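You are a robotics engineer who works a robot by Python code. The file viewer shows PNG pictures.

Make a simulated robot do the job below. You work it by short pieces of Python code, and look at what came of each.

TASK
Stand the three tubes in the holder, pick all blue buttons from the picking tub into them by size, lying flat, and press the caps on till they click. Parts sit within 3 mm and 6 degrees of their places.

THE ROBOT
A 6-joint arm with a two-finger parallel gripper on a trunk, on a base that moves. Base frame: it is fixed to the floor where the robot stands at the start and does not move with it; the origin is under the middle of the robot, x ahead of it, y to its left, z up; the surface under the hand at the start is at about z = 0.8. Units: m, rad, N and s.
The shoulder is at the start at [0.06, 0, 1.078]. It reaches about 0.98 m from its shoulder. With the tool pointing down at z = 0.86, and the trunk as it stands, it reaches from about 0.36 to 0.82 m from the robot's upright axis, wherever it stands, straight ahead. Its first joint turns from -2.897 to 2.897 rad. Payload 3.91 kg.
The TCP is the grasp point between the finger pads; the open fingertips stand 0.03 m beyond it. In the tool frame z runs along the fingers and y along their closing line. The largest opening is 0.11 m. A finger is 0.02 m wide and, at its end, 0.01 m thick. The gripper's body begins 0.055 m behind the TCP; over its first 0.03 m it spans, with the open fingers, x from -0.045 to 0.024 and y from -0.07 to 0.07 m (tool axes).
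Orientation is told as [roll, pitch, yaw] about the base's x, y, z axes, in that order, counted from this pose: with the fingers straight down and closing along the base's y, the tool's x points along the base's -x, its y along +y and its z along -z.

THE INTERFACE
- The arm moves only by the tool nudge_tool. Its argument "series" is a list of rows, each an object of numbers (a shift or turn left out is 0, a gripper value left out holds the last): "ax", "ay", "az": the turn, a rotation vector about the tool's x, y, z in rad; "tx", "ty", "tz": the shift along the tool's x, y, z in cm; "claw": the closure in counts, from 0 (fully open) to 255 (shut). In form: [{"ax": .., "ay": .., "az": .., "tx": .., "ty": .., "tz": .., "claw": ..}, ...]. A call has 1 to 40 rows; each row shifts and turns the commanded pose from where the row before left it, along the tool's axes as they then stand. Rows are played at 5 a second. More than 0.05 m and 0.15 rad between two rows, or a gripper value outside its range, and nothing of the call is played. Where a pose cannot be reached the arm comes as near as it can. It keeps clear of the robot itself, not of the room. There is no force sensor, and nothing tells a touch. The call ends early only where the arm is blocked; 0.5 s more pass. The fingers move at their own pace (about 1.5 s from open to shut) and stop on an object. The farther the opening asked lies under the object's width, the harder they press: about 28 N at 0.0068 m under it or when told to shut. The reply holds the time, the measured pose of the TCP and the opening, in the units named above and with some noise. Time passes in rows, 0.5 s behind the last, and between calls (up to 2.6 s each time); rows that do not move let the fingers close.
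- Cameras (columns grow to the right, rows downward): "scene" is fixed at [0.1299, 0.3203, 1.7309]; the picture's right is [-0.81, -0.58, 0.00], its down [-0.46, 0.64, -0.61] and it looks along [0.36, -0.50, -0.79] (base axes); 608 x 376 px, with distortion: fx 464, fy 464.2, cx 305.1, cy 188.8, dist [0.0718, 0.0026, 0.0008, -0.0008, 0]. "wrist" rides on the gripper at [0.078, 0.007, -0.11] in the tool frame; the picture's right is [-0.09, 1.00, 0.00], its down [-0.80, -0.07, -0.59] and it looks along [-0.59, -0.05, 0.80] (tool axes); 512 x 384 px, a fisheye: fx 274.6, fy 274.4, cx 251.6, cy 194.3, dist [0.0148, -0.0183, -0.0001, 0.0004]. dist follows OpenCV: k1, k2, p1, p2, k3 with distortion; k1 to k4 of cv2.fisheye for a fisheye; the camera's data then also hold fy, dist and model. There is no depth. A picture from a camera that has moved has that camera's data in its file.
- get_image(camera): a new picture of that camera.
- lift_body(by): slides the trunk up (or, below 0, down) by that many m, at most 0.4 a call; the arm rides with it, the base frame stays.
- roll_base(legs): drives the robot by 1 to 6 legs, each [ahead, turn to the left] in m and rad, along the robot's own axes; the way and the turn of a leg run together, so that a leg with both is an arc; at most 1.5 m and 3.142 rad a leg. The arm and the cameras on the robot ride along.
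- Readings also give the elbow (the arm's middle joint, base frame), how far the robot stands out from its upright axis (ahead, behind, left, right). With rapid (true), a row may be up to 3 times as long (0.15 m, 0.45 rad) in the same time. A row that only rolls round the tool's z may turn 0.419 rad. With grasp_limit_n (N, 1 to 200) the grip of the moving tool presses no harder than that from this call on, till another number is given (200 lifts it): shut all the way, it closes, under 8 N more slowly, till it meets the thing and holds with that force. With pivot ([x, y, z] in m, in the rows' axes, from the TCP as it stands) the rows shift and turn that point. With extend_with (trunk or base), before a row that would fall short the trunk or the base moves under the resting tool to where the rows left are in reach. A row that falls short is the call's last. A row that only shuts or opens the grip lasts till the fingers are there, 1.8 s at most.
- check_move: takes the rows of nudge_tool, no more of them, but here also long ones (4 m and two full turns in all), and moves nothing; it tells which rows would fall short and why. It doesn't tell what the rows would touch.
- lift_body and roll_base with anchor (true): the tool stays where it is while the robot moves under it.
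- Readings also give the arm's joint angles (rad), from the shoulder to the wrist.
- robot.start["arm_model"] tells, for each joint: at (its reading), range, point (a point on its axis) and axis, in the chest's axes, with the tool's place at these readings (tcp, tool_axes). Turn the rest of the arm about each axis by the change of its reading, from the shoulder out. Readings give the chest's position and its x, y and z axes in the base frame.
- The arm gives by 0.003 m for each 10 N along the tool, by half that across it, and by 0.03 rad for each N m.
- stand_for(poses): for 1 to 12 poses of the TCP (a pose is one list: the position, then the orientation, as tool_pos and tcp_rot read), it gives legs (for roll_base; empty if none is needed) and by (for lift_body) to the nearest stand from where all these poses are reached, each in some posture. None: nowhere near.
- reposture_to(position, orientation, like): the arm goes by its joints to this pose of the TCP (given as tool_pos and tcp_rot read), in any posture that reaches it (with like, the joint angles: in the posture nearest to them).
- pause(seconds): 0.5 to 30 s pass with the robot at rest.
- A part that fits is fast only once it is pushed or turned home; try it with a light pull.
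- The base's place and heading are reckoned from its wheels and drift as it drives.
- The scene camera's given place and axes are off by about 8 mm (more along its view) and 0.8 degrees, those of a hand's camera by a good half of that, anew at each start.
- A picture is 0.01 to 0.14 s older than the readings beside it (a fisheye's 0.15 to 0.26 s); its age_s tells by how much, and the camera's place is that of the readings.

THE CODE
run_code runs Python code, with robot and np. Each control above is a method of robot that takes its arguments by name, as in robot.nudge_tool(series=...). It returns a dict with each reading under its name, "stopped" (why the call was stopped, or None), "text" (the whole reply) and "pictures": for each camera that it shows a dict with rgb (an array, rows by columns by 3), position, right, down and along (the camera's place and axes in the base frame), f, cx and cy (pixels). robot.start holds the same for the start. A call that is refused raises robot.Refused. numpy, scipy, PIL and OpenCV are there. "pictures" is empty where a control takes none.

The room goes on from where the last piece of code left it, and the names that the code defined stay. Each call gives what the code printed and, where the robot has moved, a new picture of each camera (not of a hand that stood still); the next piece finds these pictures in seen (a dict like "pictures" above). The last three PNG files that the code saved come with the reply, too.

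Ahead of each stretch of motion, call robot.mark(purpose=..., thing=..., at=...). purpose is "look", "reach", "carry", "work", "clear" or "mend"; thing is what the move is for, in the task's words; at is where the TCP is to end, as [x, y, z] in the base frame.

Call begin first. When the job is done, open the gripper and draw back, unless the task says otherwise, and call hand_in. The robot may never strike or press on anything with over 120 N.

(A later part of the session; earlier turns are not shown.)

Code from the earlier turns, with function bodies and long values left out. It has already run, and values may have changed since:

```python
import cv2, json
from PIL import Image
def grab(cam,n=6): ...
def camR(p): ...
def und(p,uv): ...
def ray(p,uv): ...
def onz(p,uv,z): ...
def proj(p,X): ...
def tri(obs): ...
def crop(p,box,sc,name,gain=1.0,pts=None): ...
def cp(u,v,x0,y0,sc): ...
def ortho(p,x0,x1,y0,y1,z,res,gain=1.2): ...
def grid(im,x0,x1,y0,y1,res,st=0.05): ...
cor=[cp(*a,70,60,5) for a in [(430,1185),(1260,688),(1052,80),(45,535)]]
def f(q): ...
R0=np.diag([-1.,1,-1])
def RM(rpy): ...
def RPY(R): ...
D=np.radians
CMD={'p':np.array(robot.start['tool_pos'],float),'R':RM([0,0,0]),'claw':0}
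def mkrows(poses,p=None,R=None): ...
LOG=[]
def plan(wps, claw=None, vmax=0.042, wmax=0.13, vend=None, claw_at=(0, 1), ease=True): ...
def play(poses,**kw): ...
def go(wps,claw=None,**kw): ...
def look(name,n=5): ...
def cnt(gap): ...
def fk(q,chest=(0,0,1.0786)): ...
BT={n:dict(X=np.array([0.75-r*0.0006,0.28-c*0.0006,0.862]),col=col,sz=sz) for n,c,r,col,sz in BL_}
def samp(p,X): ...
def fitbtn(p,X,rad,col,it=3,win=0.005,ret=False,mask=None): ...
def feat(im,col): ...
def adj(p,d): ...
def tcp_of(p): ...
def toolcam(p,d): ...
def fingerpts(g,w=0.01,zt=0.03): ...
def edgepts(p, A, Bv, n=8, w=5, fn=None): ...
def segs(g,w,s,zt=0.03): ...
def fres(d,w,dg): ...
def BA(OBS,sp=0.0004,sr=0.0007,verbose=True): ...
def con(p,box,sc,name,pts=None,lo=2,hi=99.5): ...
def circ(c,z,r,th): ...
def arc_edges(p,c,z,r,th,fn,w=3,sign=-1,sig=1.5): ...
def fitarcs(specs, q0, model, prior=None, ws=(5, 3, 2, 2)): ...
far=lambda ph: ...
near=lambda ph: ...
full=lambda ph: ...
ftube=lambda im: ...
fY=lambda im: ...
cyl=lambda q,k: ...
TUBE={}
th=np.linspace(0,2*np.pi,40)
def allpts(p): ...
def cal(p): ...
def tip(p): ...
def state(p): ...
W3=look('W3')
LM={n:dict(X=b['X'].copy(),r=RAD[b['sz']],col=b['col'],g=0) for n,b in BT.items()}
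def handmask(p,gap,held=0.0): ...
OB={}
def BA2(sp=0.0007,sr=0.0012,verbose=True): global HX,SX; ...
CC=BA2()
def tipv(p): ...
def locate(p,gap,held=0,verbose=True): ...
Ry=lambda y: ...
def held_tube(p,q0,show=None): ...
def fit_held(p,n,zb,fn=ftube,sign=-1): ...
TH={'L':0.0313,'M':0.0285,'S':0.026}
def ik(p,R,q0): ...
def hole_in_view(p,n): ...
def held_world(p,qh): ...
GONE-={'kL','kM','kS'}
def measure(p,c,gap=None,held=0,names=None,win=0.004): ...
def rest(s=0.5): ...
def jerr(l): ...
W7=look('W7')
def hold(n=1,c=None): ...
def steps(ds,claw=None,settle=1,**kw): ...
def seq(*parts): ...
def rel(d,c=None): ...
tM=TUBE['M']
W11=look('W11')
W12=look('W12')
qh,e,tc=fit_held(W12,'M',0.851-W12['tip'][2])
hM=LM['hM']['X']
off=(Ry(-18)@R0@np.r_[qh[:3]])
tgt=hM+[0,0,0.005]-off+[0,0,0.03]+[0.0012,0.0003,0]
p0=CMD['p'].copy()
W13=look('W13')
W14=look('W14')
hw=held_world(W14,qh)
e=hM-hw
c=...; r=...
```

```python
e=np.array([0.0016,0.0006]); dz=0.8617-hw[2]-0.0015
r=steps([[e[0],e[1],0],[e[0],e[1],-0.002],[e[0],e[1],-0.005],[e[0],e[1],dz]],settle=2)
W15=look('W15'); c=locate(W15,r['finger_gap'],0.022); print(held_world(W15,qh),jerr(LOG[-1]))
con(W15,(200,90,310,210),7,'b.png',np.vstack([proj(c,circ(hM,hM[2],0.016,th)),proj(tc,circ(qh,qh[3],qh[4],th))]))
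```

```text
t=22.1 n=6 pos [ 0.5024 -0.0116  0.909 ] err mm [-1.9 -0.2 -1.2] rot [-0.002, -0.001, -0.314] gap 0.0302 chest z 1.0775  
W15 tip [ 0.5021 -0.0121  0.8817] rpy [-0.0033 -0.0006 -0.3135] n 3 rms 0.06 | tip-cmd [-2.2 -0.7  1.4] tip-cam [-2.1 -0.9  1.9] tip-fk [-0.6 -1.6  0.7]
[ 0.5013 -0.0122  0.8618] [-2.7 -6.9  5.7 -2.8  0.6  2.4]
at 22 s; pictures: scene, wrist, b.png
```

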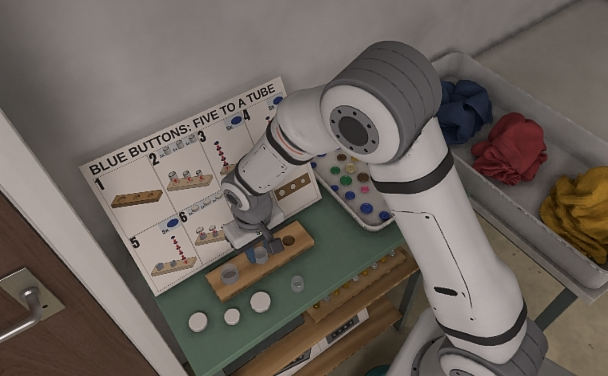

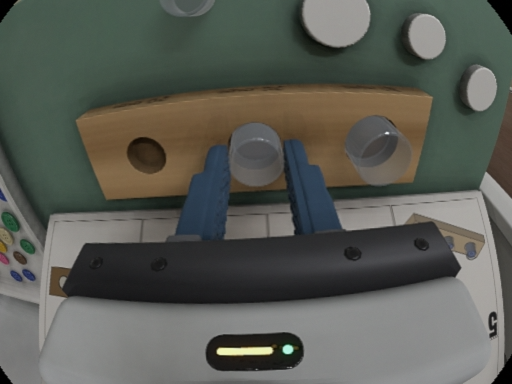

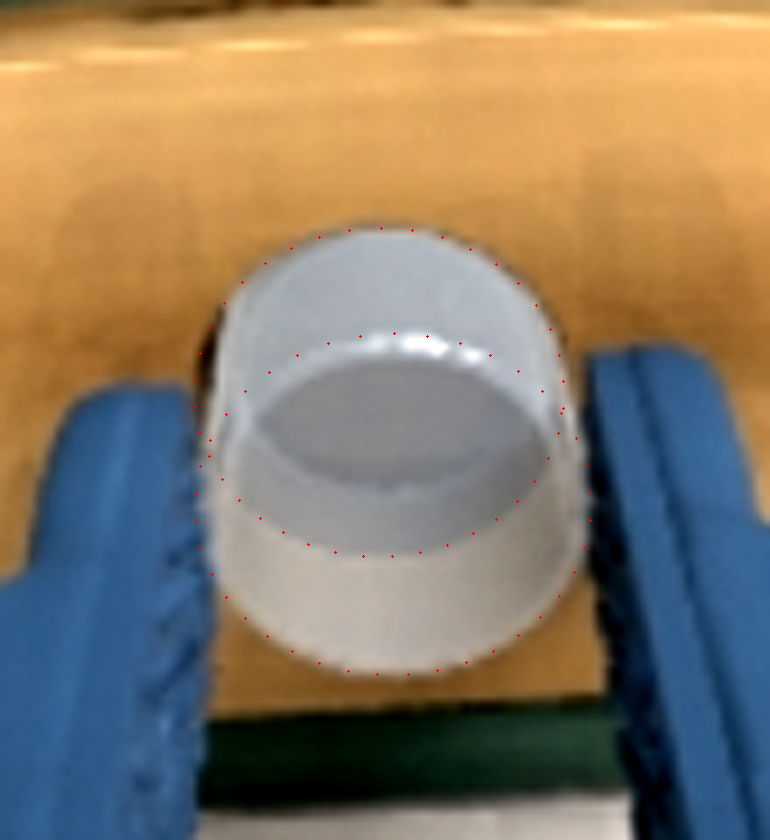

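```python
GONE.add('hM')
robot.mark(purpose='work',thing='medium tube',at=(CMD['p']+[0,0,-0.002]).tolist())
r=play(seq(lambda:rel([0,-0.0005,-0.003]),lambda:hold(1)))
Wp=look('Wp'); c=locate(Wp,r['finger_gap'],0.022)
robot.mark(purpose='clear',thing='medium tube',at=(CMD['p']+[0,0,0.04]).tolist())
r=play(seq(lambda:rel([0,0,0.004],cnt(0.043)),lambda:hold(1)))
tS=TUBE['S']
robot.mark(purpose='reach',thing='small tube',at=[tS[0],tS[1],0.896])
p0=CMD['p'].copy()
r=play(seq(lambda:plan([(p0+[-0.002,0,0.032],-18),((0.455,-0.011,0.948),-18),((tS[0]+0.003,tS[1]+0.001,0.93),-18),((tS[0]+0.0012,tS[1]+0.001,0.895),-18)],vmax=0.036),lambda:hold(1)))
W16=look('W16'); c=locate(W16,r['finger_gap'])
con(W16,(170,90,350,250),6,'a.png',allpts(c))
```

```text
t=22.6 n=2 pos [ 0.5025 -0.0119  0.9088] err mm [-1.8 -0.   1.6] rot [0.003, 0.002, -0.311] gap 0.0302 chest z 1.0776  
Wp tip [ 0.5022 -0.0126  0.8811] rpy [ 0.0024  0.0028 -0.3113] n 3 rms 0.17 | tip-cmd [-2.1 -0.7  3.9] tip-cam [-0.2  0.3 -0.5] tip-fk [-0.4 -2.   1.2]
t=23.4 n=2 pos [ 0.5027 -0.013   0.9109] err mm [-1.6 -1.1 -0.3] rot [0.003, 0.002, -0.311] gap 0.0429 chest z 1.0775  
t=25.2 n=7 pos [ 0.4047 -0.0126  0.8937] err mm [-0.8 -4.  -1.3] rot [0.003, 0.002, -0.311] gap 0.0429 chest z 1.0775  
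W16 tip [ 0.4057 -0.0127  0.8647] rpy [ 0.0019  0.0012 -0.3128] n 3 rms 0.08 | tip-cmd [ 0.2 -4.1 -0.3] tip-cam [ 0.1 -0.3 -0.9] tip-fk [ 0.3 -1.  -0.1]
at 25 s; pictures: scene, wrist, a.png
```

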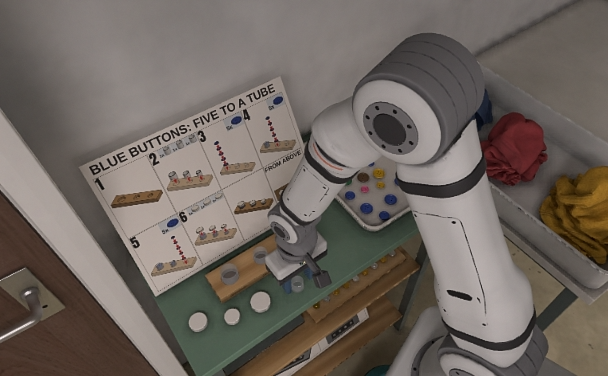

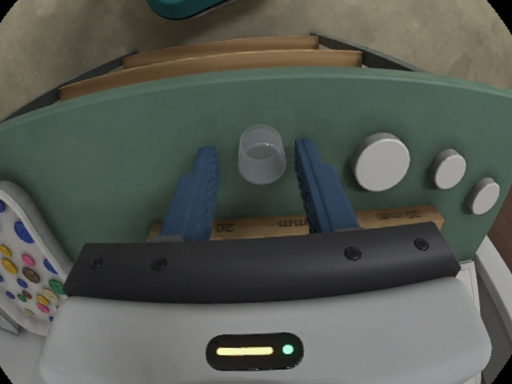

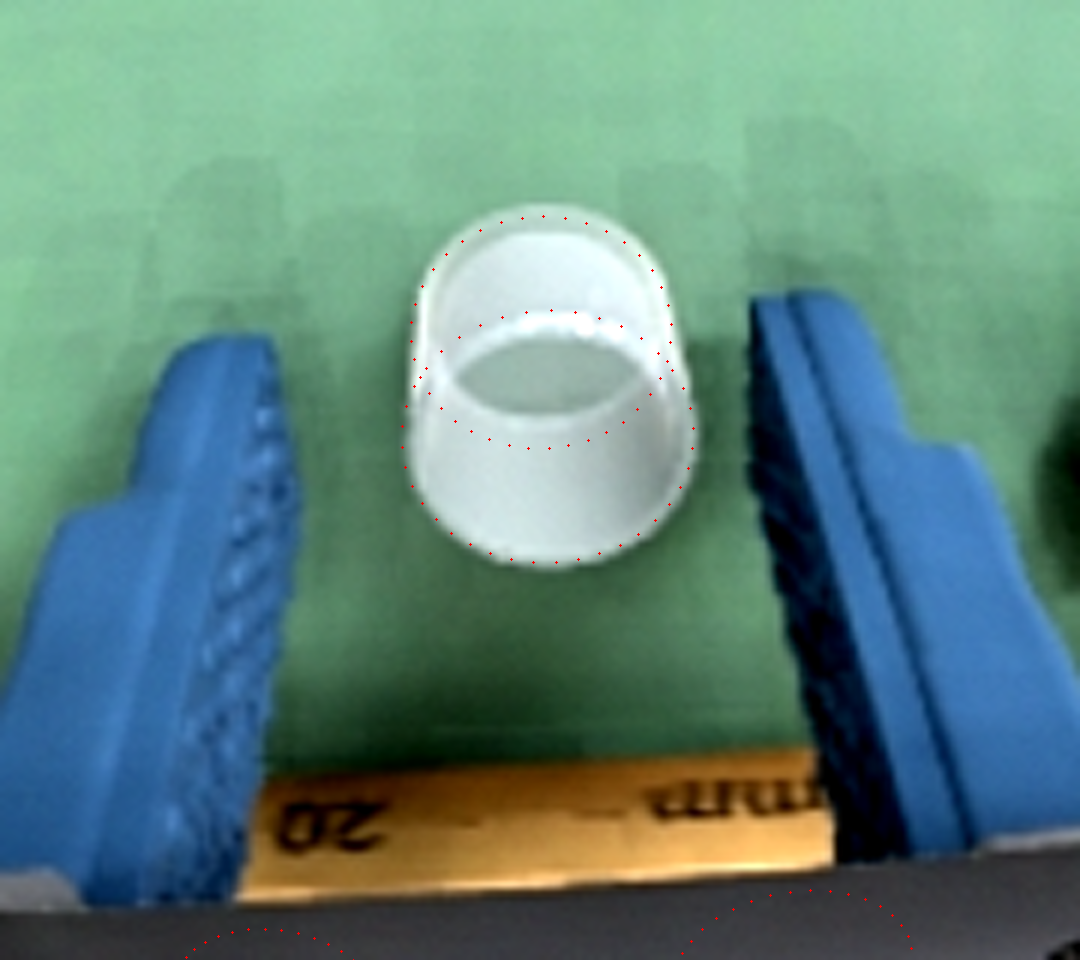

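```python
for l in LOG[-8:]: print(l['time_s'],jerr(l),l['joint angles'],l['chest position'],l['robot x, y, heading'])
for n in ['L1','L2','M1','M2','S2','yS','pS','nL','S4']:
    print(n,[(v,round(a['r']*2e3-a['e']*1e3,1),round(a['e']*2e3,1)) for v in('W1','W2','W3') if n in OB[v] for a in [fitbtn(CC[v],LM[n]['X'],LM[n]['r'],LM[n]['col'])]])
con(W16,(140,195,460,245),4,'a.png')
Image.open('a.png').rotate(180).save('a.png')
con(W3,(20,85,160,245),7,'b.png')
```

```text
16.4 [  3.6 -12.1   1.2   3.   11.4  -8.7] [0.445, 0.337, 0.0, 2.473, 0.003, 0.332, -0.136] [0.0002, 0.0007, 1.0775] [0.0007, -0.0021, 0.003]
17.8 [  1.6 -12.1  -0.8   3.   12.4  -8.7] [0.443, 0.337, 0.0, 2.471, 0.003, 0.333, -0.136] [0.0004, 0.0006, 1.0775] [0.0007, -0.0021, 0.003]
19.9 [ 0.1 -0.8  3.6  2.2 -2.4 -5.4] [0.03, 0.459, 0.0, 2.114, 0.002, 0.569, 0.279] [0.0003, 0.0006, 1.0775] [0.0007, -0.0021, 0.003]
20.8 [ 1.9 -2.8  5.9  2.2 -1.7 -5.1] [0.03, 0.464, 0.0, 2.119, 0.002, 0.56, 0.281] [0.0005, 0.0006, 1.0775] [0.0007, -0.0021, 0.003]
22.1 [-2.7 -6.9  5.7 -2.8  0.6  2.4] [0.024, 0.485, 0.0, 2.117, -0.003, 0.539, 0.29] [0.0003, 0.0005, 1.0775] [0.0007, -0.0021, 0.003]
22.6 [  0.2  -9.3   2.    9.2   9.7 -12.5] [0.028, 0.489, 0.0, 2.114, 0.009, 0.541, 0.274] [-0.0001, 0.0007, 1.0776] [0.0007, -0.0021, 0.003]
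23.4 [  0.2  -4.8   4.    7.2   2.2 -10.5] [0.028, 0.485, 0.0, 2.115, 0.007, 0.543, 0.276] [0.0005, 0.0006, 1.0775] [0.0007, -0.0021, 0.003]
25.2 [ 11.8  -2.2  -0.7  10.1   4.3 -26. ] [0.038, 0.382, 0.0, 2.412, 0.01, 0.349, 0.262] [0.0002, 0.0006, 1.0775] [0.0007, -0.0021, 0.003]
L1 [('W1', np.float64(29.3), np.float64(0.2)), ('W2', np.float64(28.4), np.float64(1.2)), ('W3', np.float64(28.2), np.float64(1.6))]
L2 [('W1', np.float64(28.6), np.float64(0.7)), ('W2', np.float64(28.1), np.float64(1.6)), ('W3', np.float64(27.3), np.float64(2.9))]
M1 [('W1', np.float64(23.9), np.float64(0.3)), ('W2', np.float64(23.3), np.float64(1.0)), ('W3', np.float64(23.1), np.float64(1.6))]
M2 [('W1', np.float64(23.5), np.float64(0.7))]
S2 [('W1', np.float64(18.6), np.float64(0.8)), ('W2', np.float64(17.1), np.float64(2.6))]
yS [('W1', np.float64(17.9), np.float64(0.9)), ('W2', np.float64(16.9), np.float64(2.2)), ('W3', np.float64(16.2), np.float64(3.5))]
pS [('W1', np.float64(19.1), np.float64(0.1)), ('W2', np.float64(17.7), np.float64(1.6)), ('W3', np.float64(16.7), np.float64(3.1))]
nL [('W1', np.float64(28.3), np.float64(1.2)), ('W2', np.float64(27.5), np.float64(2.4))]
S4 [('W1', np.float64(18.8), np.float64(0.6)), ('W2', np.float64(18.1), np.float64(2.1))]
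at 25 s; pictures: a.png, b.png
```

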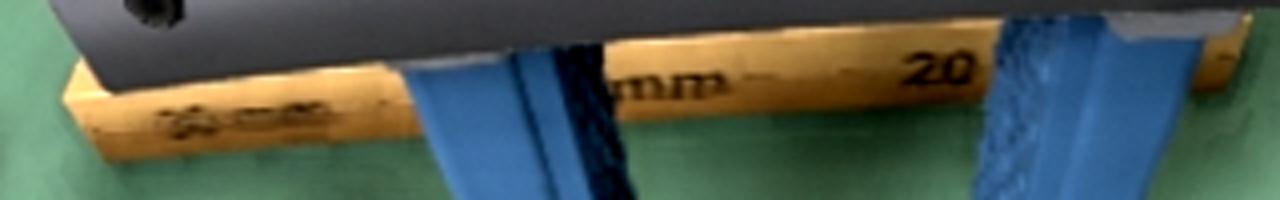

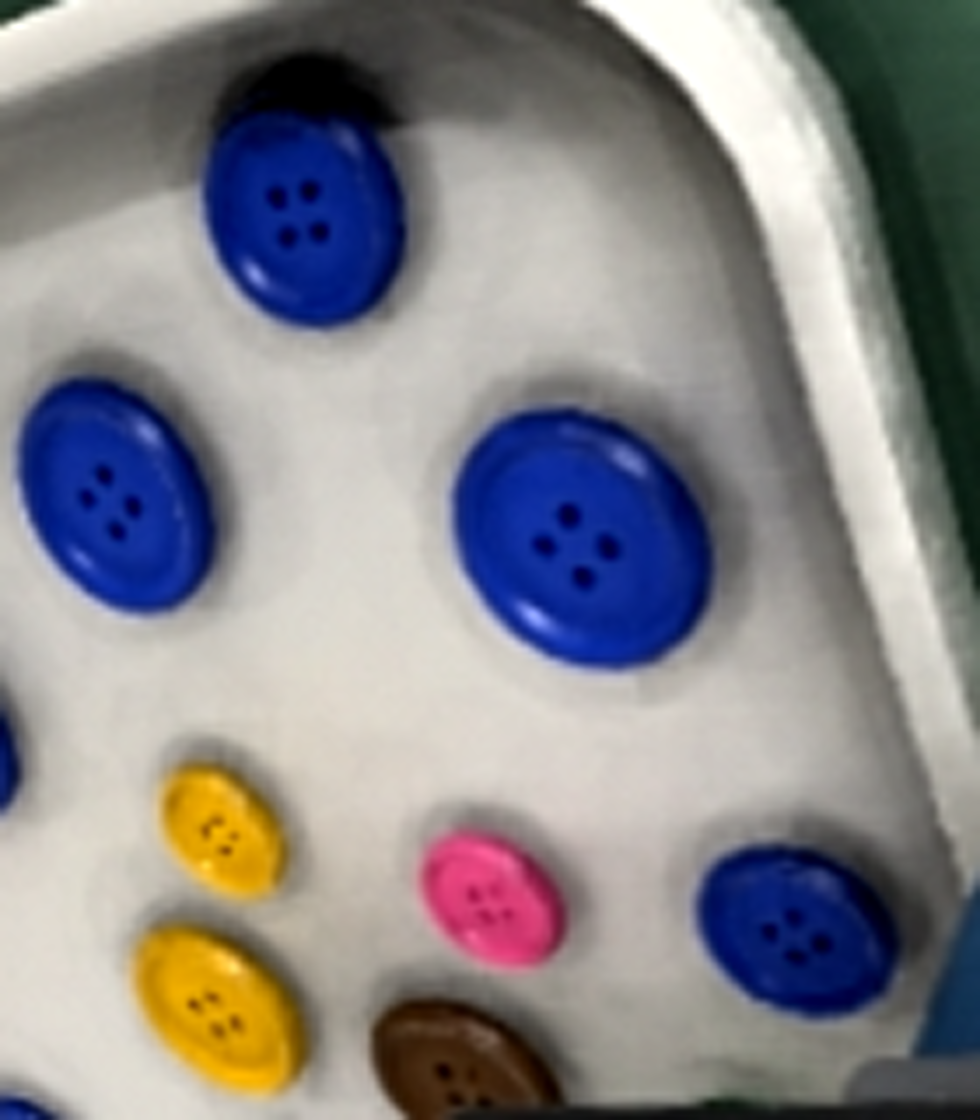

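```python
r=play(seq(lambda:rel([-0.0005,0.0028,0.0005],cnt(0.034)),lambda:hold(1,255)))
W17=look('W17'); c=locate(W17,r['finger_gap'],0.02); print(jerr(LOG[-1]))
qh,e,tc=fit_held(W17,'S',0.851-W17['tip'][2]); print(qh*1e3,e)
con(W17,(200,90,310,210),8,'a.png',np.vstack([proj(tc,circ(qh,z,qh[4],th)) for z in qh[2:4]]))
```

```text
t=26.4 n=2 pos [ 0.4036 -0.0087  0.8945] err mm [-1.4 -2.9 -1. ] rot [0.003, 0.002, -0.311] gap 0.025 chest z 1.0775  
W17 tip [ 0.4045 -0.0094  0.8649] rpy [ 0.0026  0.0004 -0.3101] n 3 rms 0.10 | tip-cmd [-0.5 -3.6 -0.6] tip-cam [-0.9 -0.3 -0.1] tip-fk [ 0.6 -1.1  0.2]
[  9.9  -2.    2.8   9.1   0.7 -24.1]
[  0.3773  -0.1774 -13.88    11.2465  12.8639] 0.06274209004274275
at 26 s; pictures: scene, wrist, a.png
```

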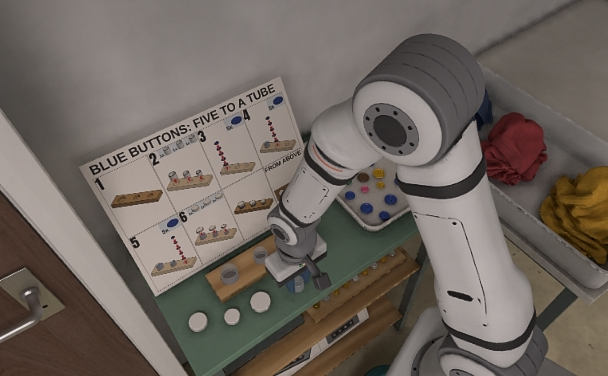

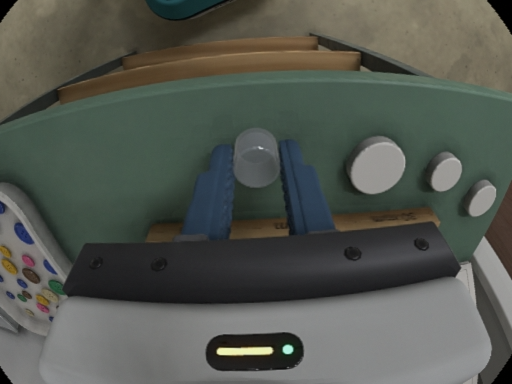

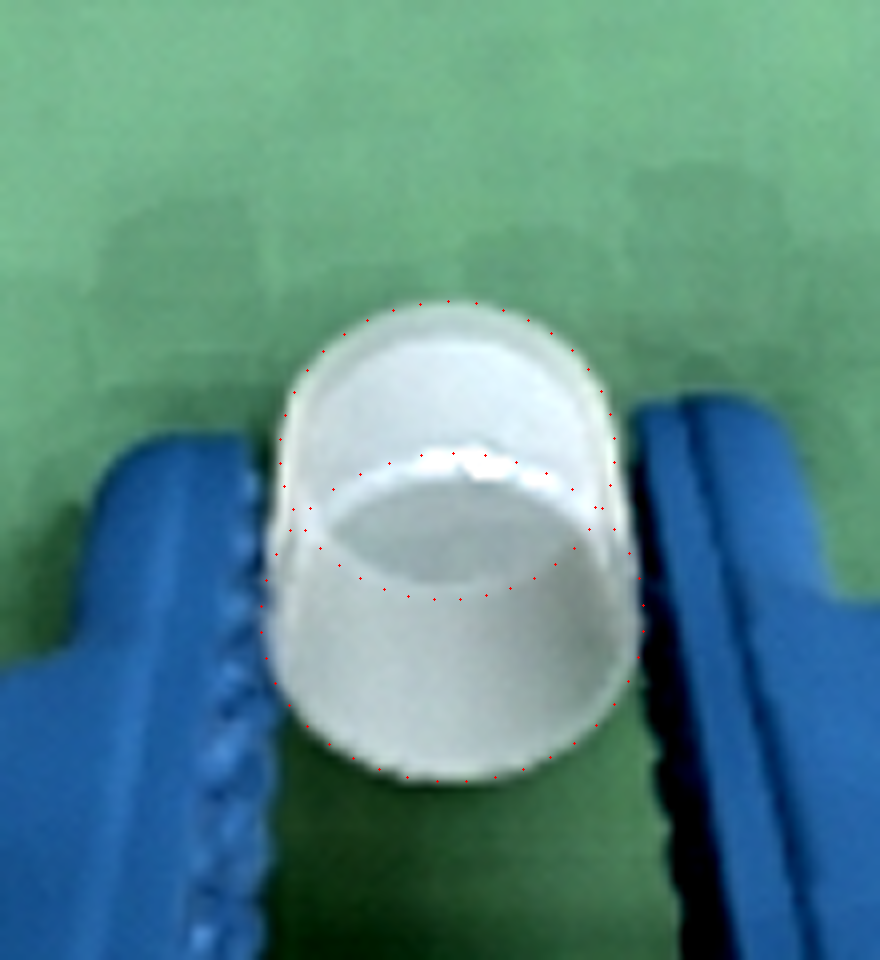

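```python
TH['S']=0.025;TH['M']=0.028;TH['L']=0.031
hS=LM['hS']['X']
off=(Ry(-18)@R0@np.r_[qh[:3]])
tgt=hS+[0,0,0.004]-off+[0,0,0.03]+[0.0015,0.001,0]
robot.mark(purpose='carry',thing='small tube',at=(tgt-[0,0,0.012]).tolist())
p0=CMD['p'].copy()
r=play(seq(lambda:plan([(p0+[0.003,-0.004,0.03],-18),((0.44,-0.052,0.942),-18),(tgt+[-0.002,0.001,0.016],-18),(tgt,-18)],vmax=0.035),lambda:hold(2)))
W18=look('W18'); c=locate(W18,r['finger_gap'],0.016)
print(hole_in_view(W18,'S'),held_world(W18,qh),jerr(LOG[-1]))
con(W18,(200,90,310,210),7,'b.png',np.vstack([proj(c,circ(hS,hS[2],0.0135,th)),proj(tc,circ(qh,qh[2],qh[4],th))]))
```

```text
t=28.3 n=8 pos [ 0.4802 -0.0785  0.9168] err mm [ 0.4 -0.5 -0.9] rot [0.001, 0.003, -0.309] gap 0.0249 chest z 1.0775  
W18 tip [ 0.4791 -0.0794  0.8867] rpy [ 0.003  -0.0007 -0.3108] n 4 rms 0.08 | tip-cmd [-0.7 -1.5 -1. ] tip-cam [-0.6 -0.6  0.6] tip-fk [-0.3 -1.4  0.5]
(array([ 0.4789, -0.079 ]), 0.10058132938548328) [ 0.4795 -0.0797  0.8729] [  2.2   0.8   0.5   5.1   1.1 -12.4]
at 28 s; pictures: scene, wrist, b.png
```

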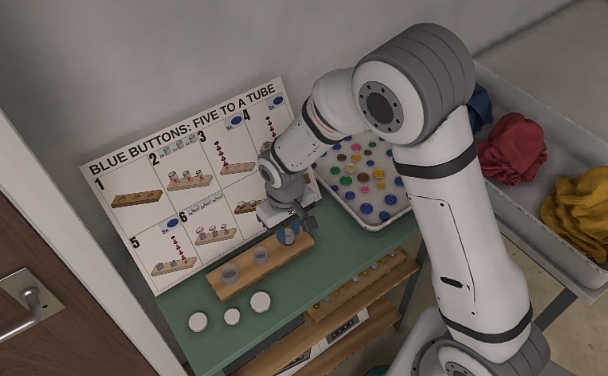

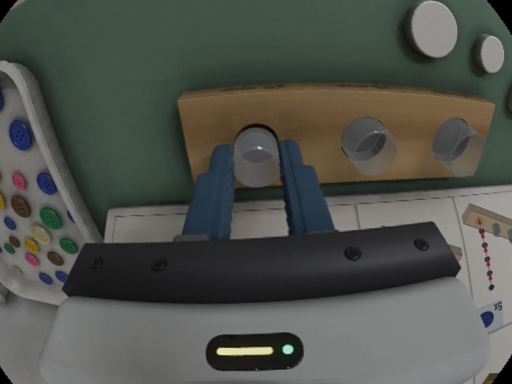

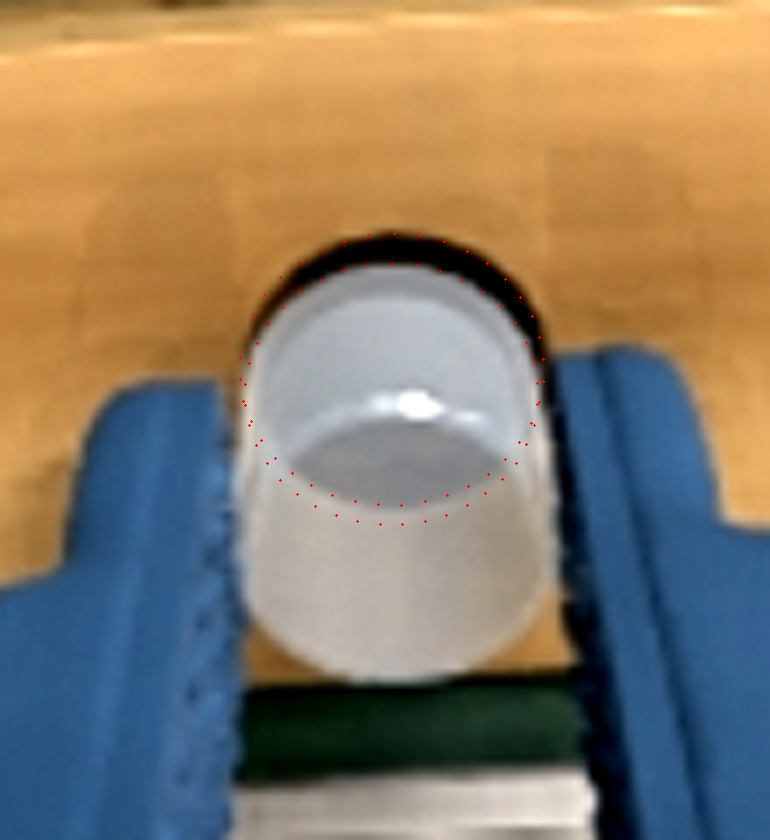

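```python
r=steps([[0.0004,0.0007,-0.0015],[0.0004,0.0007,-0.003],[0.0004,0.0007,-0.0055]],settle=2)
W19=look('W19'); c=locate(W19,r['finger_gap'],0.016)
hw=held_world(W19,qh); print(hw,hS,jerr(LOG[-1]))
con(W19,(200,90,310,210),7,'a.png',np.vstack([proj(c,circ(hS,hS[2],0.0135,th)),proj(tc,circ(qh,qh[3],qh[4],th))]))
if hw[2]<0.8688:
    dz=0.8617-hw[2]-0.0035
    r=steps([[0,0,dz*0.4],[0,0,dz*0.75],[0,0,dz]],settle=2)
    W20=look('W20'); c=locate(W20,r['finger_gap'],0.016); print(held_world(W20,qh))
    con(W20,(200,90,310,210),7,'b.png',np.vstack([proj(c,circ(hS,hS[2],0.0135,th)),proj(tc,circ(qh,qh[3],qh[4],th))]))
```

```text
t=29.4 n=5 pos [ 0.4791 -0.0787  0.9117] err mm [-1.1 -1.4 -0.5] rot [0.001, 0.002, -0.311] gap 0.0249 chest z 1.0775  
W19 tip [ 0.4791 -0.0781  0.8827] rpy [ 0.0017  0.0013 -0.3103] n 3 rms 0.11 | tip-cmd [-1.1 -0.9  0.5] tip-cam [-0.8  0.3 -0.4] tip-fk [-0.6 -0.8 -0.1]
[ 0.4794 -0.0784  0.8688] [ 0.4786 -0.0793  0.8699] [  2.   -4.7   1.7   5.1   3.4 -12.2]
at 29 s; pictures: scene, wrist, a.png
```

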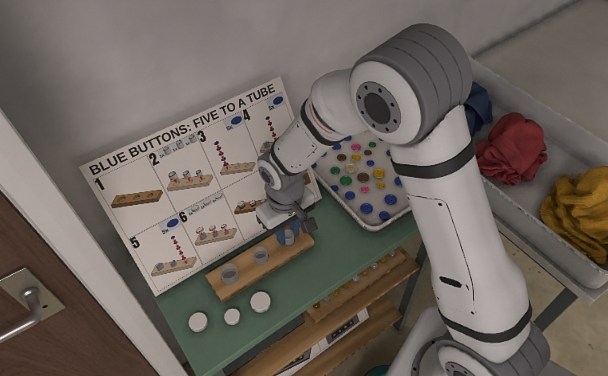

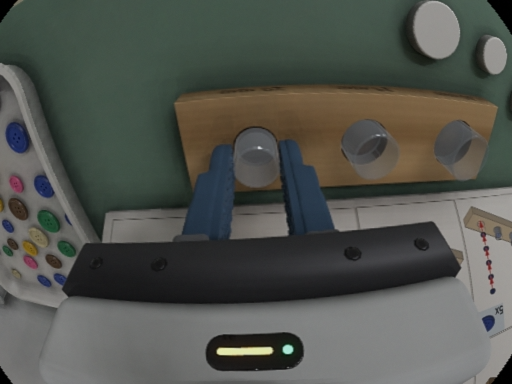

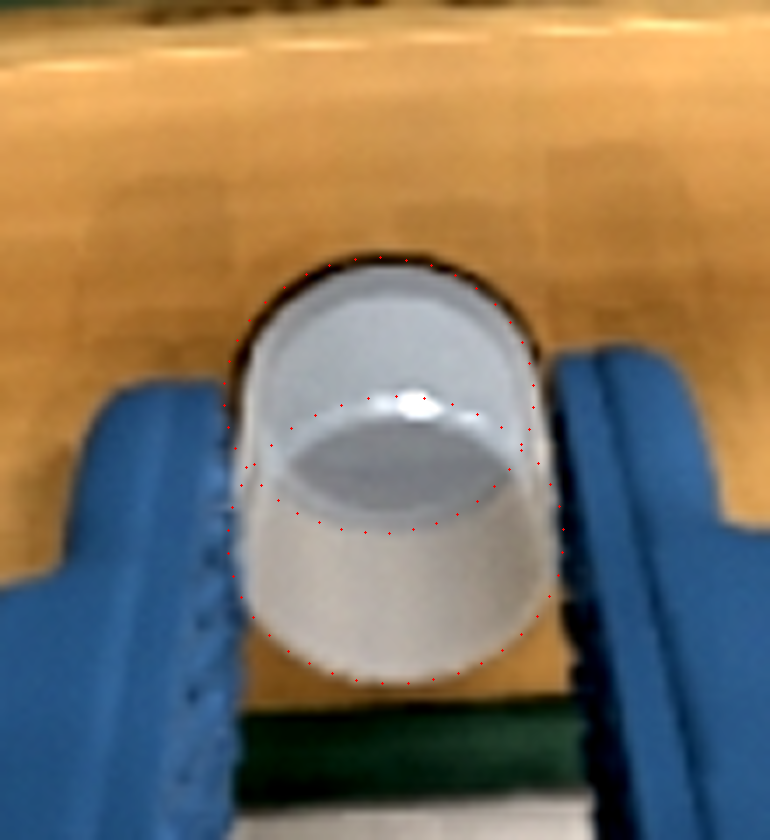

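```python
r=steps([[-0.0005,-0.0006,0],[-0.0005,-0.0006,-0.003],[-0.0005,-0.0006,-0.0065],[-0.0005,-0.0006,-0.0095]],settle=2)
W20=look('W20'); c=locate(W20,r['finger_gap'],0.016); print(held_world(W20,qh),jerr(LOG[-1]))
con(W20,(200,90,310,210),7,'b.png',np.vstack([proj(c,circ(hS,hS[2],0.0135,th)),proj(tc,circ(qh,qh[3],qh[4],th))]))
```

```text
t=30.7 n=6 pos [ 0.4789 -0.0788  0.9039] err mm [-0.8 -0.9  1.2] rot [0.003, 0.002, -0.311] gap 0.0249 chest z 1.0774  
W20 tip [ 0.4779 -0.0781  0.8751] rpy [ 0.0027  0.0001 -0.3098] n 3 rms 0.24 | tip-cmd [-1.8 -0.3  2.3] tip-cam [-1.5 -0.2  0.1] tip-fk [ 0.4 -0.3  1.1]
[ 0.4782 -0.0784  0.8612] [  3.4  -6.2   1.2   7.1   6.4 -14.6]
at 31 s; pictures: scene, wrist, b.png
```

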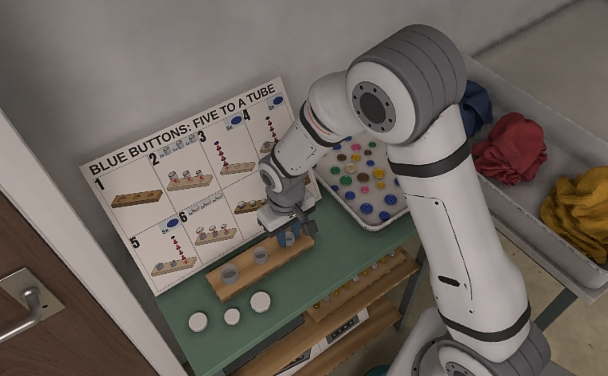

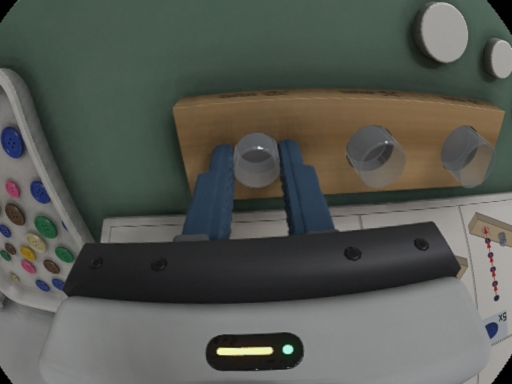

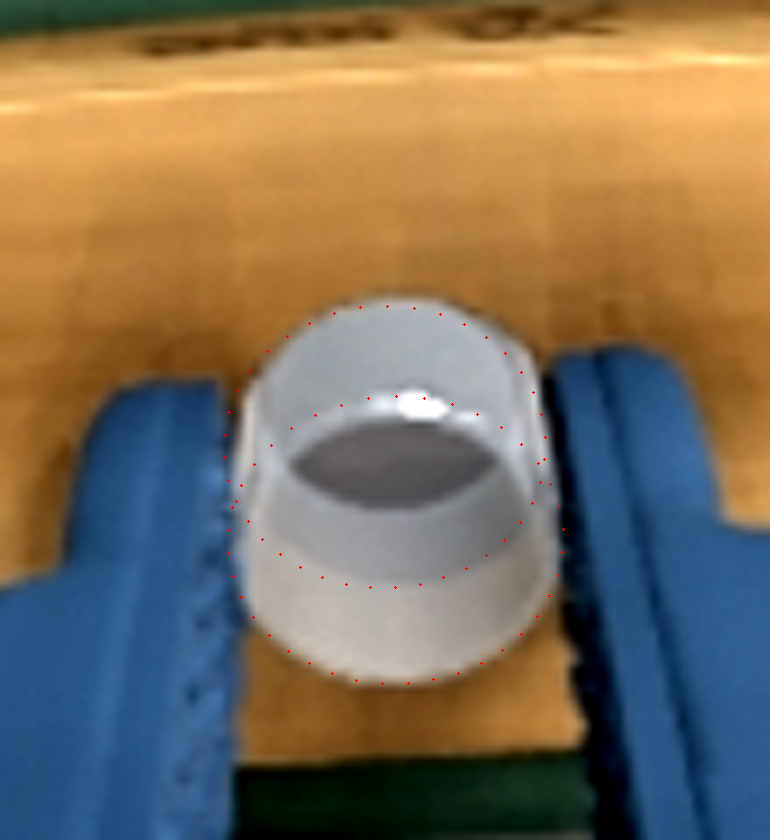

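```python
ang=D(-18.0); NV=np.array([np.cos(ang),np.sin(ang),0]); EV=np.array([np.sin(ang),-np.cos(ang),0])  # n: toward wall, e: to the right
def ne(X): X=np.asarray(X); return np.stack([X[...,:3]@NV,X[...,:3]@EV],-1)
def XY(n,e,z=0): return n*NV+e*EV+np.array([0,0,z])
def orth2(p,n0,n1,e0,e1,z,res,gain=1.3):
    N,E=np.meshgrid(np.arange(n1,n0,-res),np.arange(e0,e1,res),indexing='ij')
    X=N[...,None]*NV+E[...,None]*EV+[0,0,z]
    return np.clip(samp(p,X)[0]*gain,0,255).astype(np.uint8)
def grid2(im,n0,n1,e0,e1,res,st=0.02):
    im=im.copy()
    for n in np.arange(np.ceil(n0/st)*st,n1,st):
        r=int(round((n1-n)/res)); cv2.putText(im,'%.2f'%n,(2,r+4),0,0.4,(255,255,0),1)
        for e in np.arange(np.ceil(e0/st)*st,e1,st): cv2.circle(im,(int(round((e-e0)/res)),r),1,(255,0,0),-1)
    for e in np.arange(np.ceil(e0/st)*st,e1,st): cv2.putText(im,'%.2f'%e,(int((e-e0)/res)-14,12),0,0.4,(255,255,0),1)
    return im
B2=(0.35,0.74,0.04,0.38)
Image.fromarray(np.hstack([grid2(orth2(CC[v],*B2,0.88,0.0005),*B2,0.0005) for v in('W1','S0')])).save('a.png')
Image.fromarray(np.hstack([grid2(orth2(CC[v],*B2,0.88,0.0005),*B2,0.0005) for v in('W2','W0')])).save('b.png')
Image.fromarray(grid2(orth2(CC['W1'],*B2,0.854,0.0003),*B2,0.0003)).save('c.png')
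for n in LM: 
    if LM[n]['col']=='b': print(n,ne(LM[n]['X']))
# board corners
print('BR',tri([(CC['S0'],cor[1]),(CC['W2'],cp(690,590,0,0,3))]), 'BL',tri([(CC['S0'],cor[0]),(W7['c'],[418.5,188.5])]))
```

```text
L1 [0.4501 0.1256]
L2 [0.4358 0.1872]
L3 [0.4617 0.2435]
L4 [0.416  0.2383]
L5 [0.651  0.1477]
M1 [0.4106 0.1444]
M2 [0.5017 0.1193]
M3 [0.5427 0.2882]
M4 [0.6436 0.1925]
M5 [0.652  0.2344]
S1 [0.5403 0.1039]
S2 [0.5484 0.224 ]
S3 [0.594  0.3057]
S4 [0.4085 0.2941]
S5 [0.6296 0.1061]
BR (array([ 0.4893, -0.2237,  0.8567]), [array([0. , 0.4]), array([-0.3,  0.8])]) BL (array([0.6221, 0.1722, 0.8579]), [array([-0. , -0.1]), array([ 0. , -0.1])])
at 31 s; pictures: a.png, b.png, c.png
```

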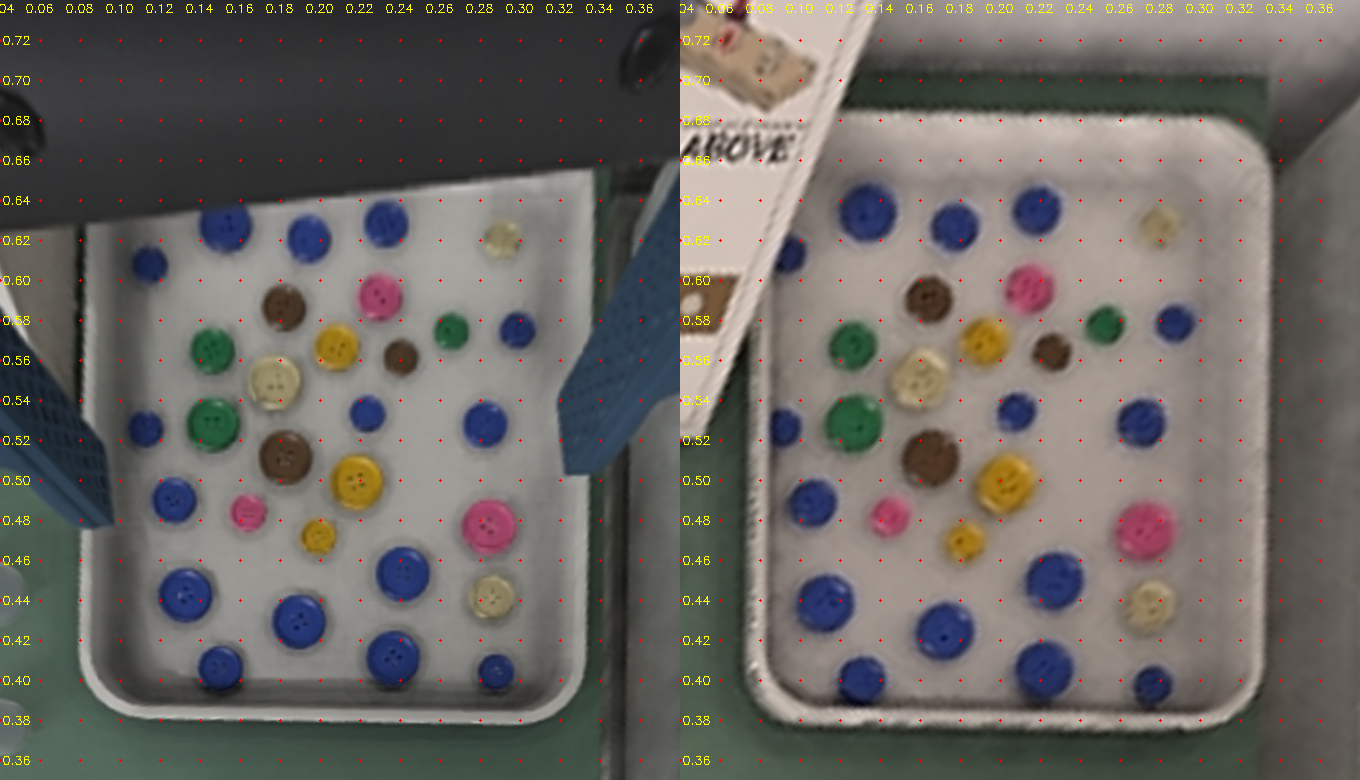

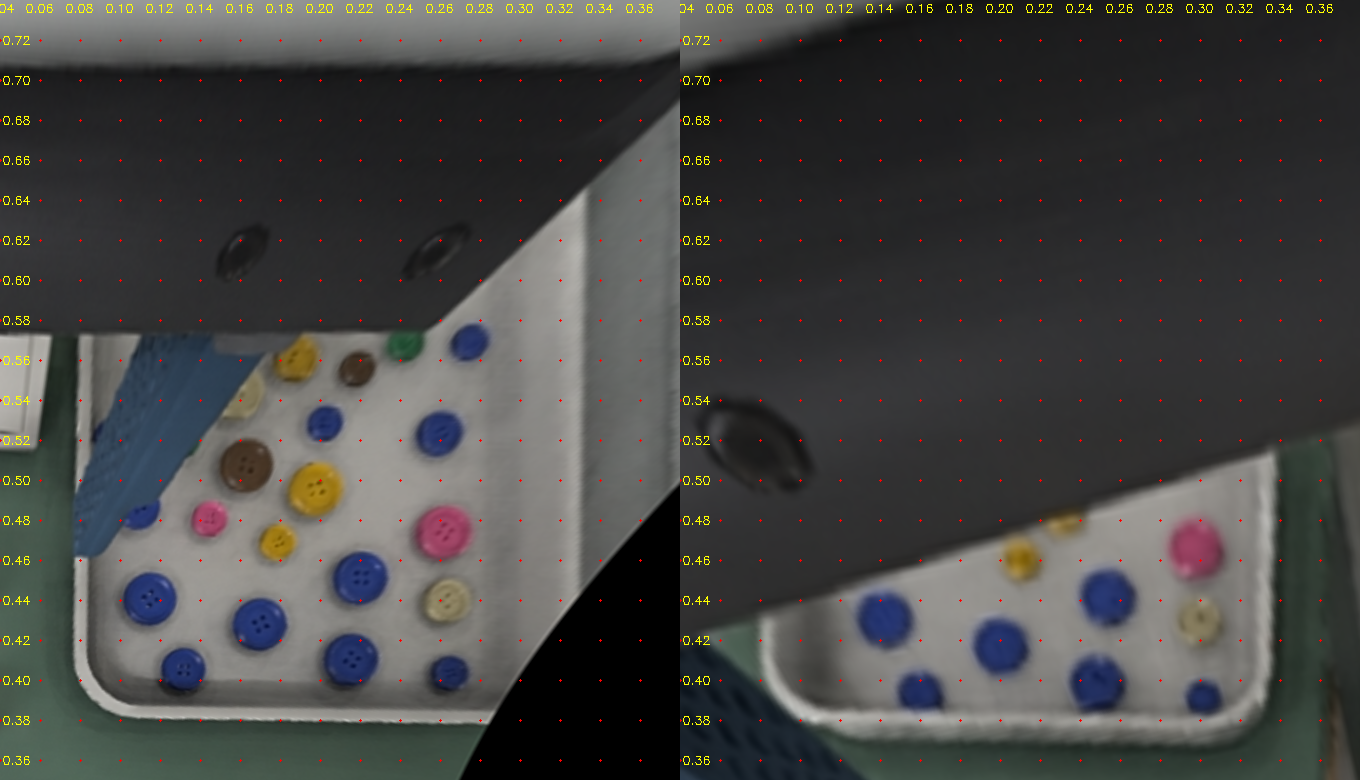

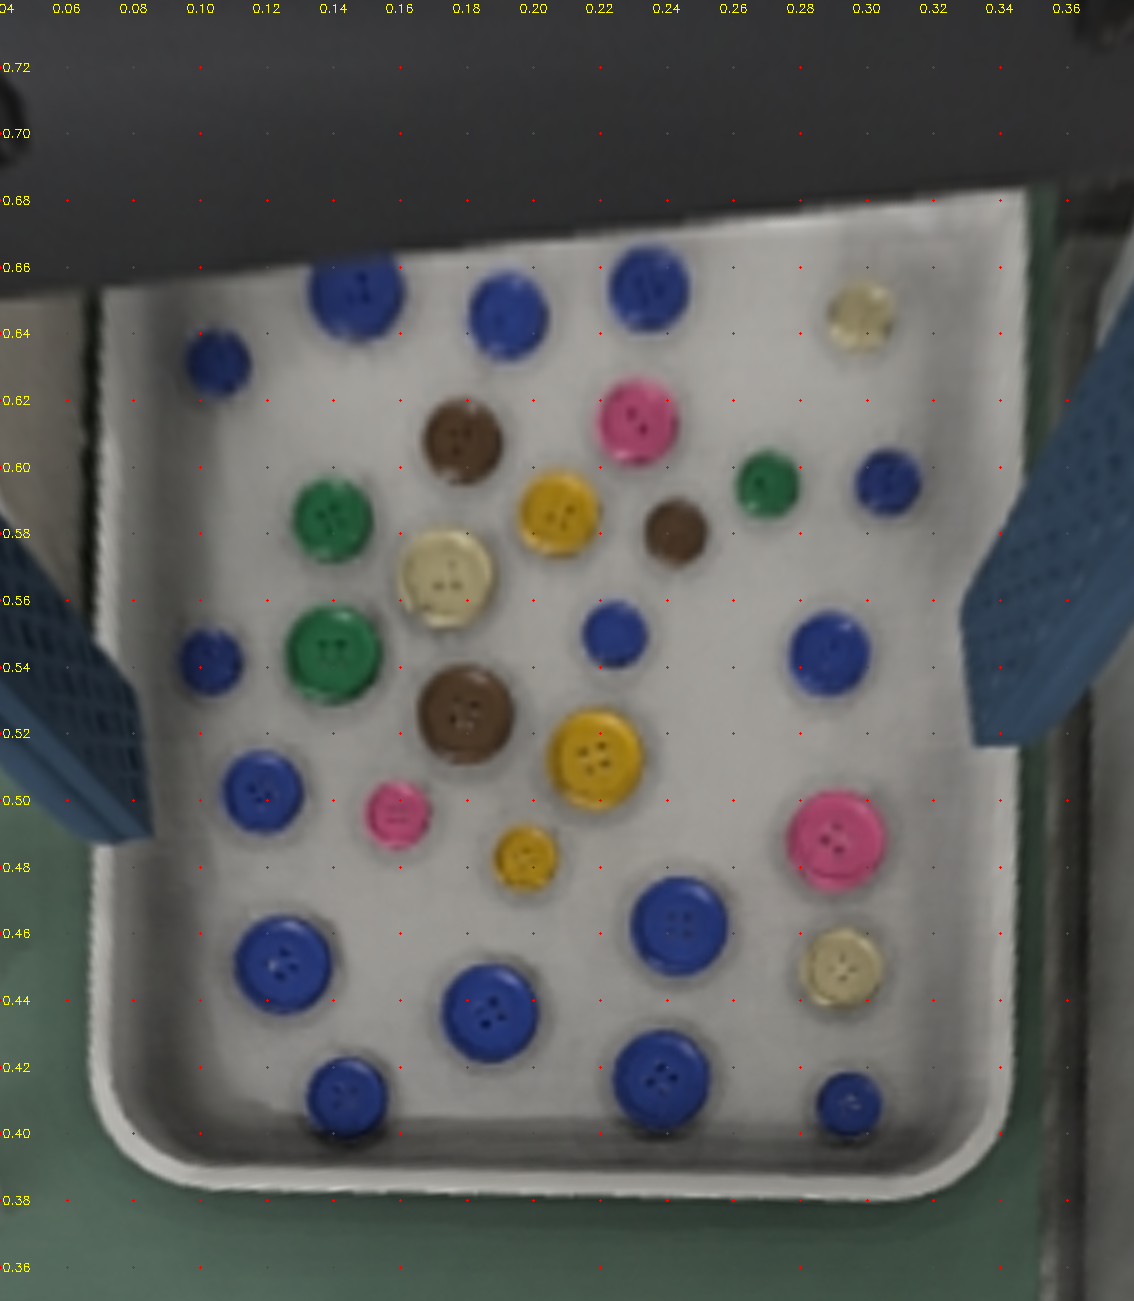

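```python
print('table back',ne(onz(CC['S0'],cp(912,262,0,0,2.5),0.851)))
DIA={'L':0.030,'M':0.025,'S':0.020}
def brad(n): return [0.010,0.0125,0.015][BT[n]['sz']]
def tubd(P,grow=0):
    q=np.abs(ne(P)-[0.534,0.2065])-np.array([0.139,0.1145])-grow+0.02
    return -(np.linalg.norm(np.maximum(q,0),axis=-1)+np.minimum(q.max(-1),0)-0.02)
gx,gy=np.meshgrid(np.linspace(-.01,.01,11),np.linspace(0,1,8))
def clear(n,yaw,gone,g,off=0):
    R=Ry(yaw); X=LM[n]['X']+R[:,0]*off; d=2*brad(n)
    ys=d/2+gy*(g/2+0.01-d/2)
    P=np.vstack([X+np.c_[gx.ravel(),s*ys.ravel(),0*gx.ravel()]@R.T for s in(-1,1)])
    cb=min((np.linalg.norm((P-LM[m]['X'])[:,:2],axis=1).min()-brad(m),m) for m in BT if m!=n and m not in gone)
    cw=tubd(P).min()
    body=np.array([[a,b,0] for a in(-.045,.024) for b in np.linspace(-.07,.07,15)]+[[0.105,b,0] for b in(-.015,.03)])@R.T+X
    N=ne(body); cbd=np.maximum(N[:,1]-0.063,0.58-N[:,0]).min()
    return cb[0],cw,cbd,0.73-N[:,0].max(),cb[1]
order=['L1','L2','L3','L4','L5','M1','M2','M3','M4','M5','S2','S4','S3','S1','S5']
gone=set()
for n in order:
    g=2*brad(n)+0.009
    res=[(y,)+clear(n,y,gone,g) for y in range(-108,73,5)]
    print(n,' '.join('%d:%.0f%s'%(y,min(a,b)*1e3,'' if c>0.008 else '!') for y,a,b,c,w,m in res if min(a,b)>0.0005))
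    gone.add(n)
```

```text
table back [[0.7217 0.3566]]
L1 -108:1 -93:1 -88:2 -83:2 -78:2 -73:1 -58:1 -53:2 -48:3 -43:3 -38:3 -33:3 -28:3 -23:3 -18:4 -13:3 -8:3 -3:3 2:3 7:3 12:3 17:4 22:5 27:6 32:7 37:9 42:10 47:10 52:9 57:6 62:4 67:2 72:1
L2 -108:7 -103:6 -98:6 -93:7 -88:9 -83:10 -78:10 -73:11 -68:10 -63:9 -58:9 -53:9 -48:10 -43:10 -38:10 -33:10 -28:9 -23:9 -18:8 -13:7 -8:6 -3:6 2:7 7:7 12:8 17:7 22:7 27:6 32:6 37:6 42:6 47:7 52:7 57:8 62:8 67:7 72:7
L3 -108:1 -103:1 -88:1 -83:2 -78:4 -73:6 -68:8 -63:8 -58:7 -53:7 -48:7 -43:7 -38:8 -33:8 -28:8 -23:8 -18:7 -13:7 -8:7 -3:7 2:8 7:9 12:9 17:9 22:7 27:5 32:3 37:1 57:1 62:1 67:2 72:1
L4 -38:2 -33:4 -28:6 -23:8 -18:11 -13:8 -8:6 -3:4 2:2
L5 -38:2 -33:3 -28:3 -23:3 -18:3 -13:2 -8:2! -3:2! 2:2!
M1 -28:1 -23:3 -18:6 -13:3 -8:1
M2 -108:3 -103:3 -98:4 -93:4 -88:5 -83:4 -78:4 -73:3 -68:2 -63:1 27:1 32:2 37:4 42:4 47:4 52:4 57:3 62:3 67:3 72:3
M3 -108:13 -103:13 -98:13 -93:12 -88:12 -83:12 -78:11 -73:9 -68:8 -63:7 -58:6 -53:5 -48:4 -43:4 -38:4 -33:4 -28:5 -23:5 -18:6 -13:5 -8:5 -3:4 2:4 7:4 12:4 17:5 22:6 27:7 32:8 37:9 42:11 47:12 52:12 57:12 62:12 67:13 72:13
M4 -93:1 -88:1 -83:1 -78:1 -73:2 -68:2 -63:3 -58:4 -53:6 -48:6 -43:5 -38:3 -33:2 -28:1 -23:2 -18:2 -13:3 -8:3 -3:3 2:3 7:2 12:2 17:1
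M5 -43:1 -38:2 -33:4 -28:7 -23:9 -18:11 -13:9 -8:7 -3:4 2:2 7:1
S2 -73:1 -68:1 -63:1 -58:1 -53:2 -48:3 -43:4 -38:6 -33:8 -28:10 -23:10 -18:9 -13:9 -8:7 -3:5 2:3 7:1
S4 
S3 -108:5 -103:3 -98:1 62:1 67:3 72:5
S1 -108:2 72:2!
S5 -108:4! -103:2! 67:2! 72:4!
at 31 s; pictures: none, as the robot has not moved
```

```python
GONE.add('hS')
robot.mark(purpose='clear',thing='small tube',at=(CMD['p']+[0,0,0.04]).tolist())
r=play(seq(lambda:rel([-0.001,0,0.002],cnt(0.039)),lambda:hold(1)))
def tcpfor(tipxyz,R): return np.array(tipxyz)-R[:,2]*0.03
X=LM['L2']['X']; ZF=0.8535
robot.mark(purpose='reach',thing='large blue button',at=[X[0],X[1],ZF+0.03])
p0=CMD['p'].copy(); hv=np.array([X[0]+0.001,X[1]+0.001,ZF+0.03+0.016])
r=play(seq(lambda:plan([(p0+[-0.001,-0.002,0.03],-18),((0.425,-0.19,0.95),-18),(hv+[0.002,0.004,0.03],-18),(hv,-18)]),lambda:hold(1)))
V=look('hL2'); c=locate(V,r['finger_gap']); print(jerr(LOG[-1]))
def btnpts(c,ns): return np.vstack([proj(c,circ(LM[n]['X'],LM[n]['X'][2],brad(n),th)) for n in ns])
con(V,(150,70,370,240),5,'a.png',btnpts(c,['L2','L1','L3','L4','M1']))
print(fitbtn(c,LM['L2']['X'],0.0145,'b'))
```

```text
t=31.5 n=2 pos [ 0.477  -0.0773  0.9048] err mm [-1.7  0.6  0.1] rot [0.002, 0.003, -0.308] gap 0.039 chest z 1.0764  
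t=33.9 n=11 pos [ 0.3578 -0.3123  0.8986] err mm [ 0.2 -0.6 -0.9] rot [0.002, 0.003, -0.308] gap 0.039 chest z 1.0764  
hL2 tip [ 0.3584 -0.3126  0.873 ] rpy [ 0.0039  0.0025 -0.3098] n 7 rms 0.17 | tip-cmd [ 0.8 -0.9  3.5] tip-cam [ 0.  -0.6  4.1] tip-fk [ 1.4 -0.   5.1]
[  2.6  -1.1  -0.8   5.    5.3 -10.7]
{'X': array([ 0.3566, -0.3125,  0.8556]), 'r': np.float64(0.014523133730629974), 'e': np.float64(0.0003088710012563744), 'uv': array([254.4985, 140.9811]), 'n': 68, 'rms': 0.06988004254260445}
at 34 s; pictures: scene, wrist, a.png
```

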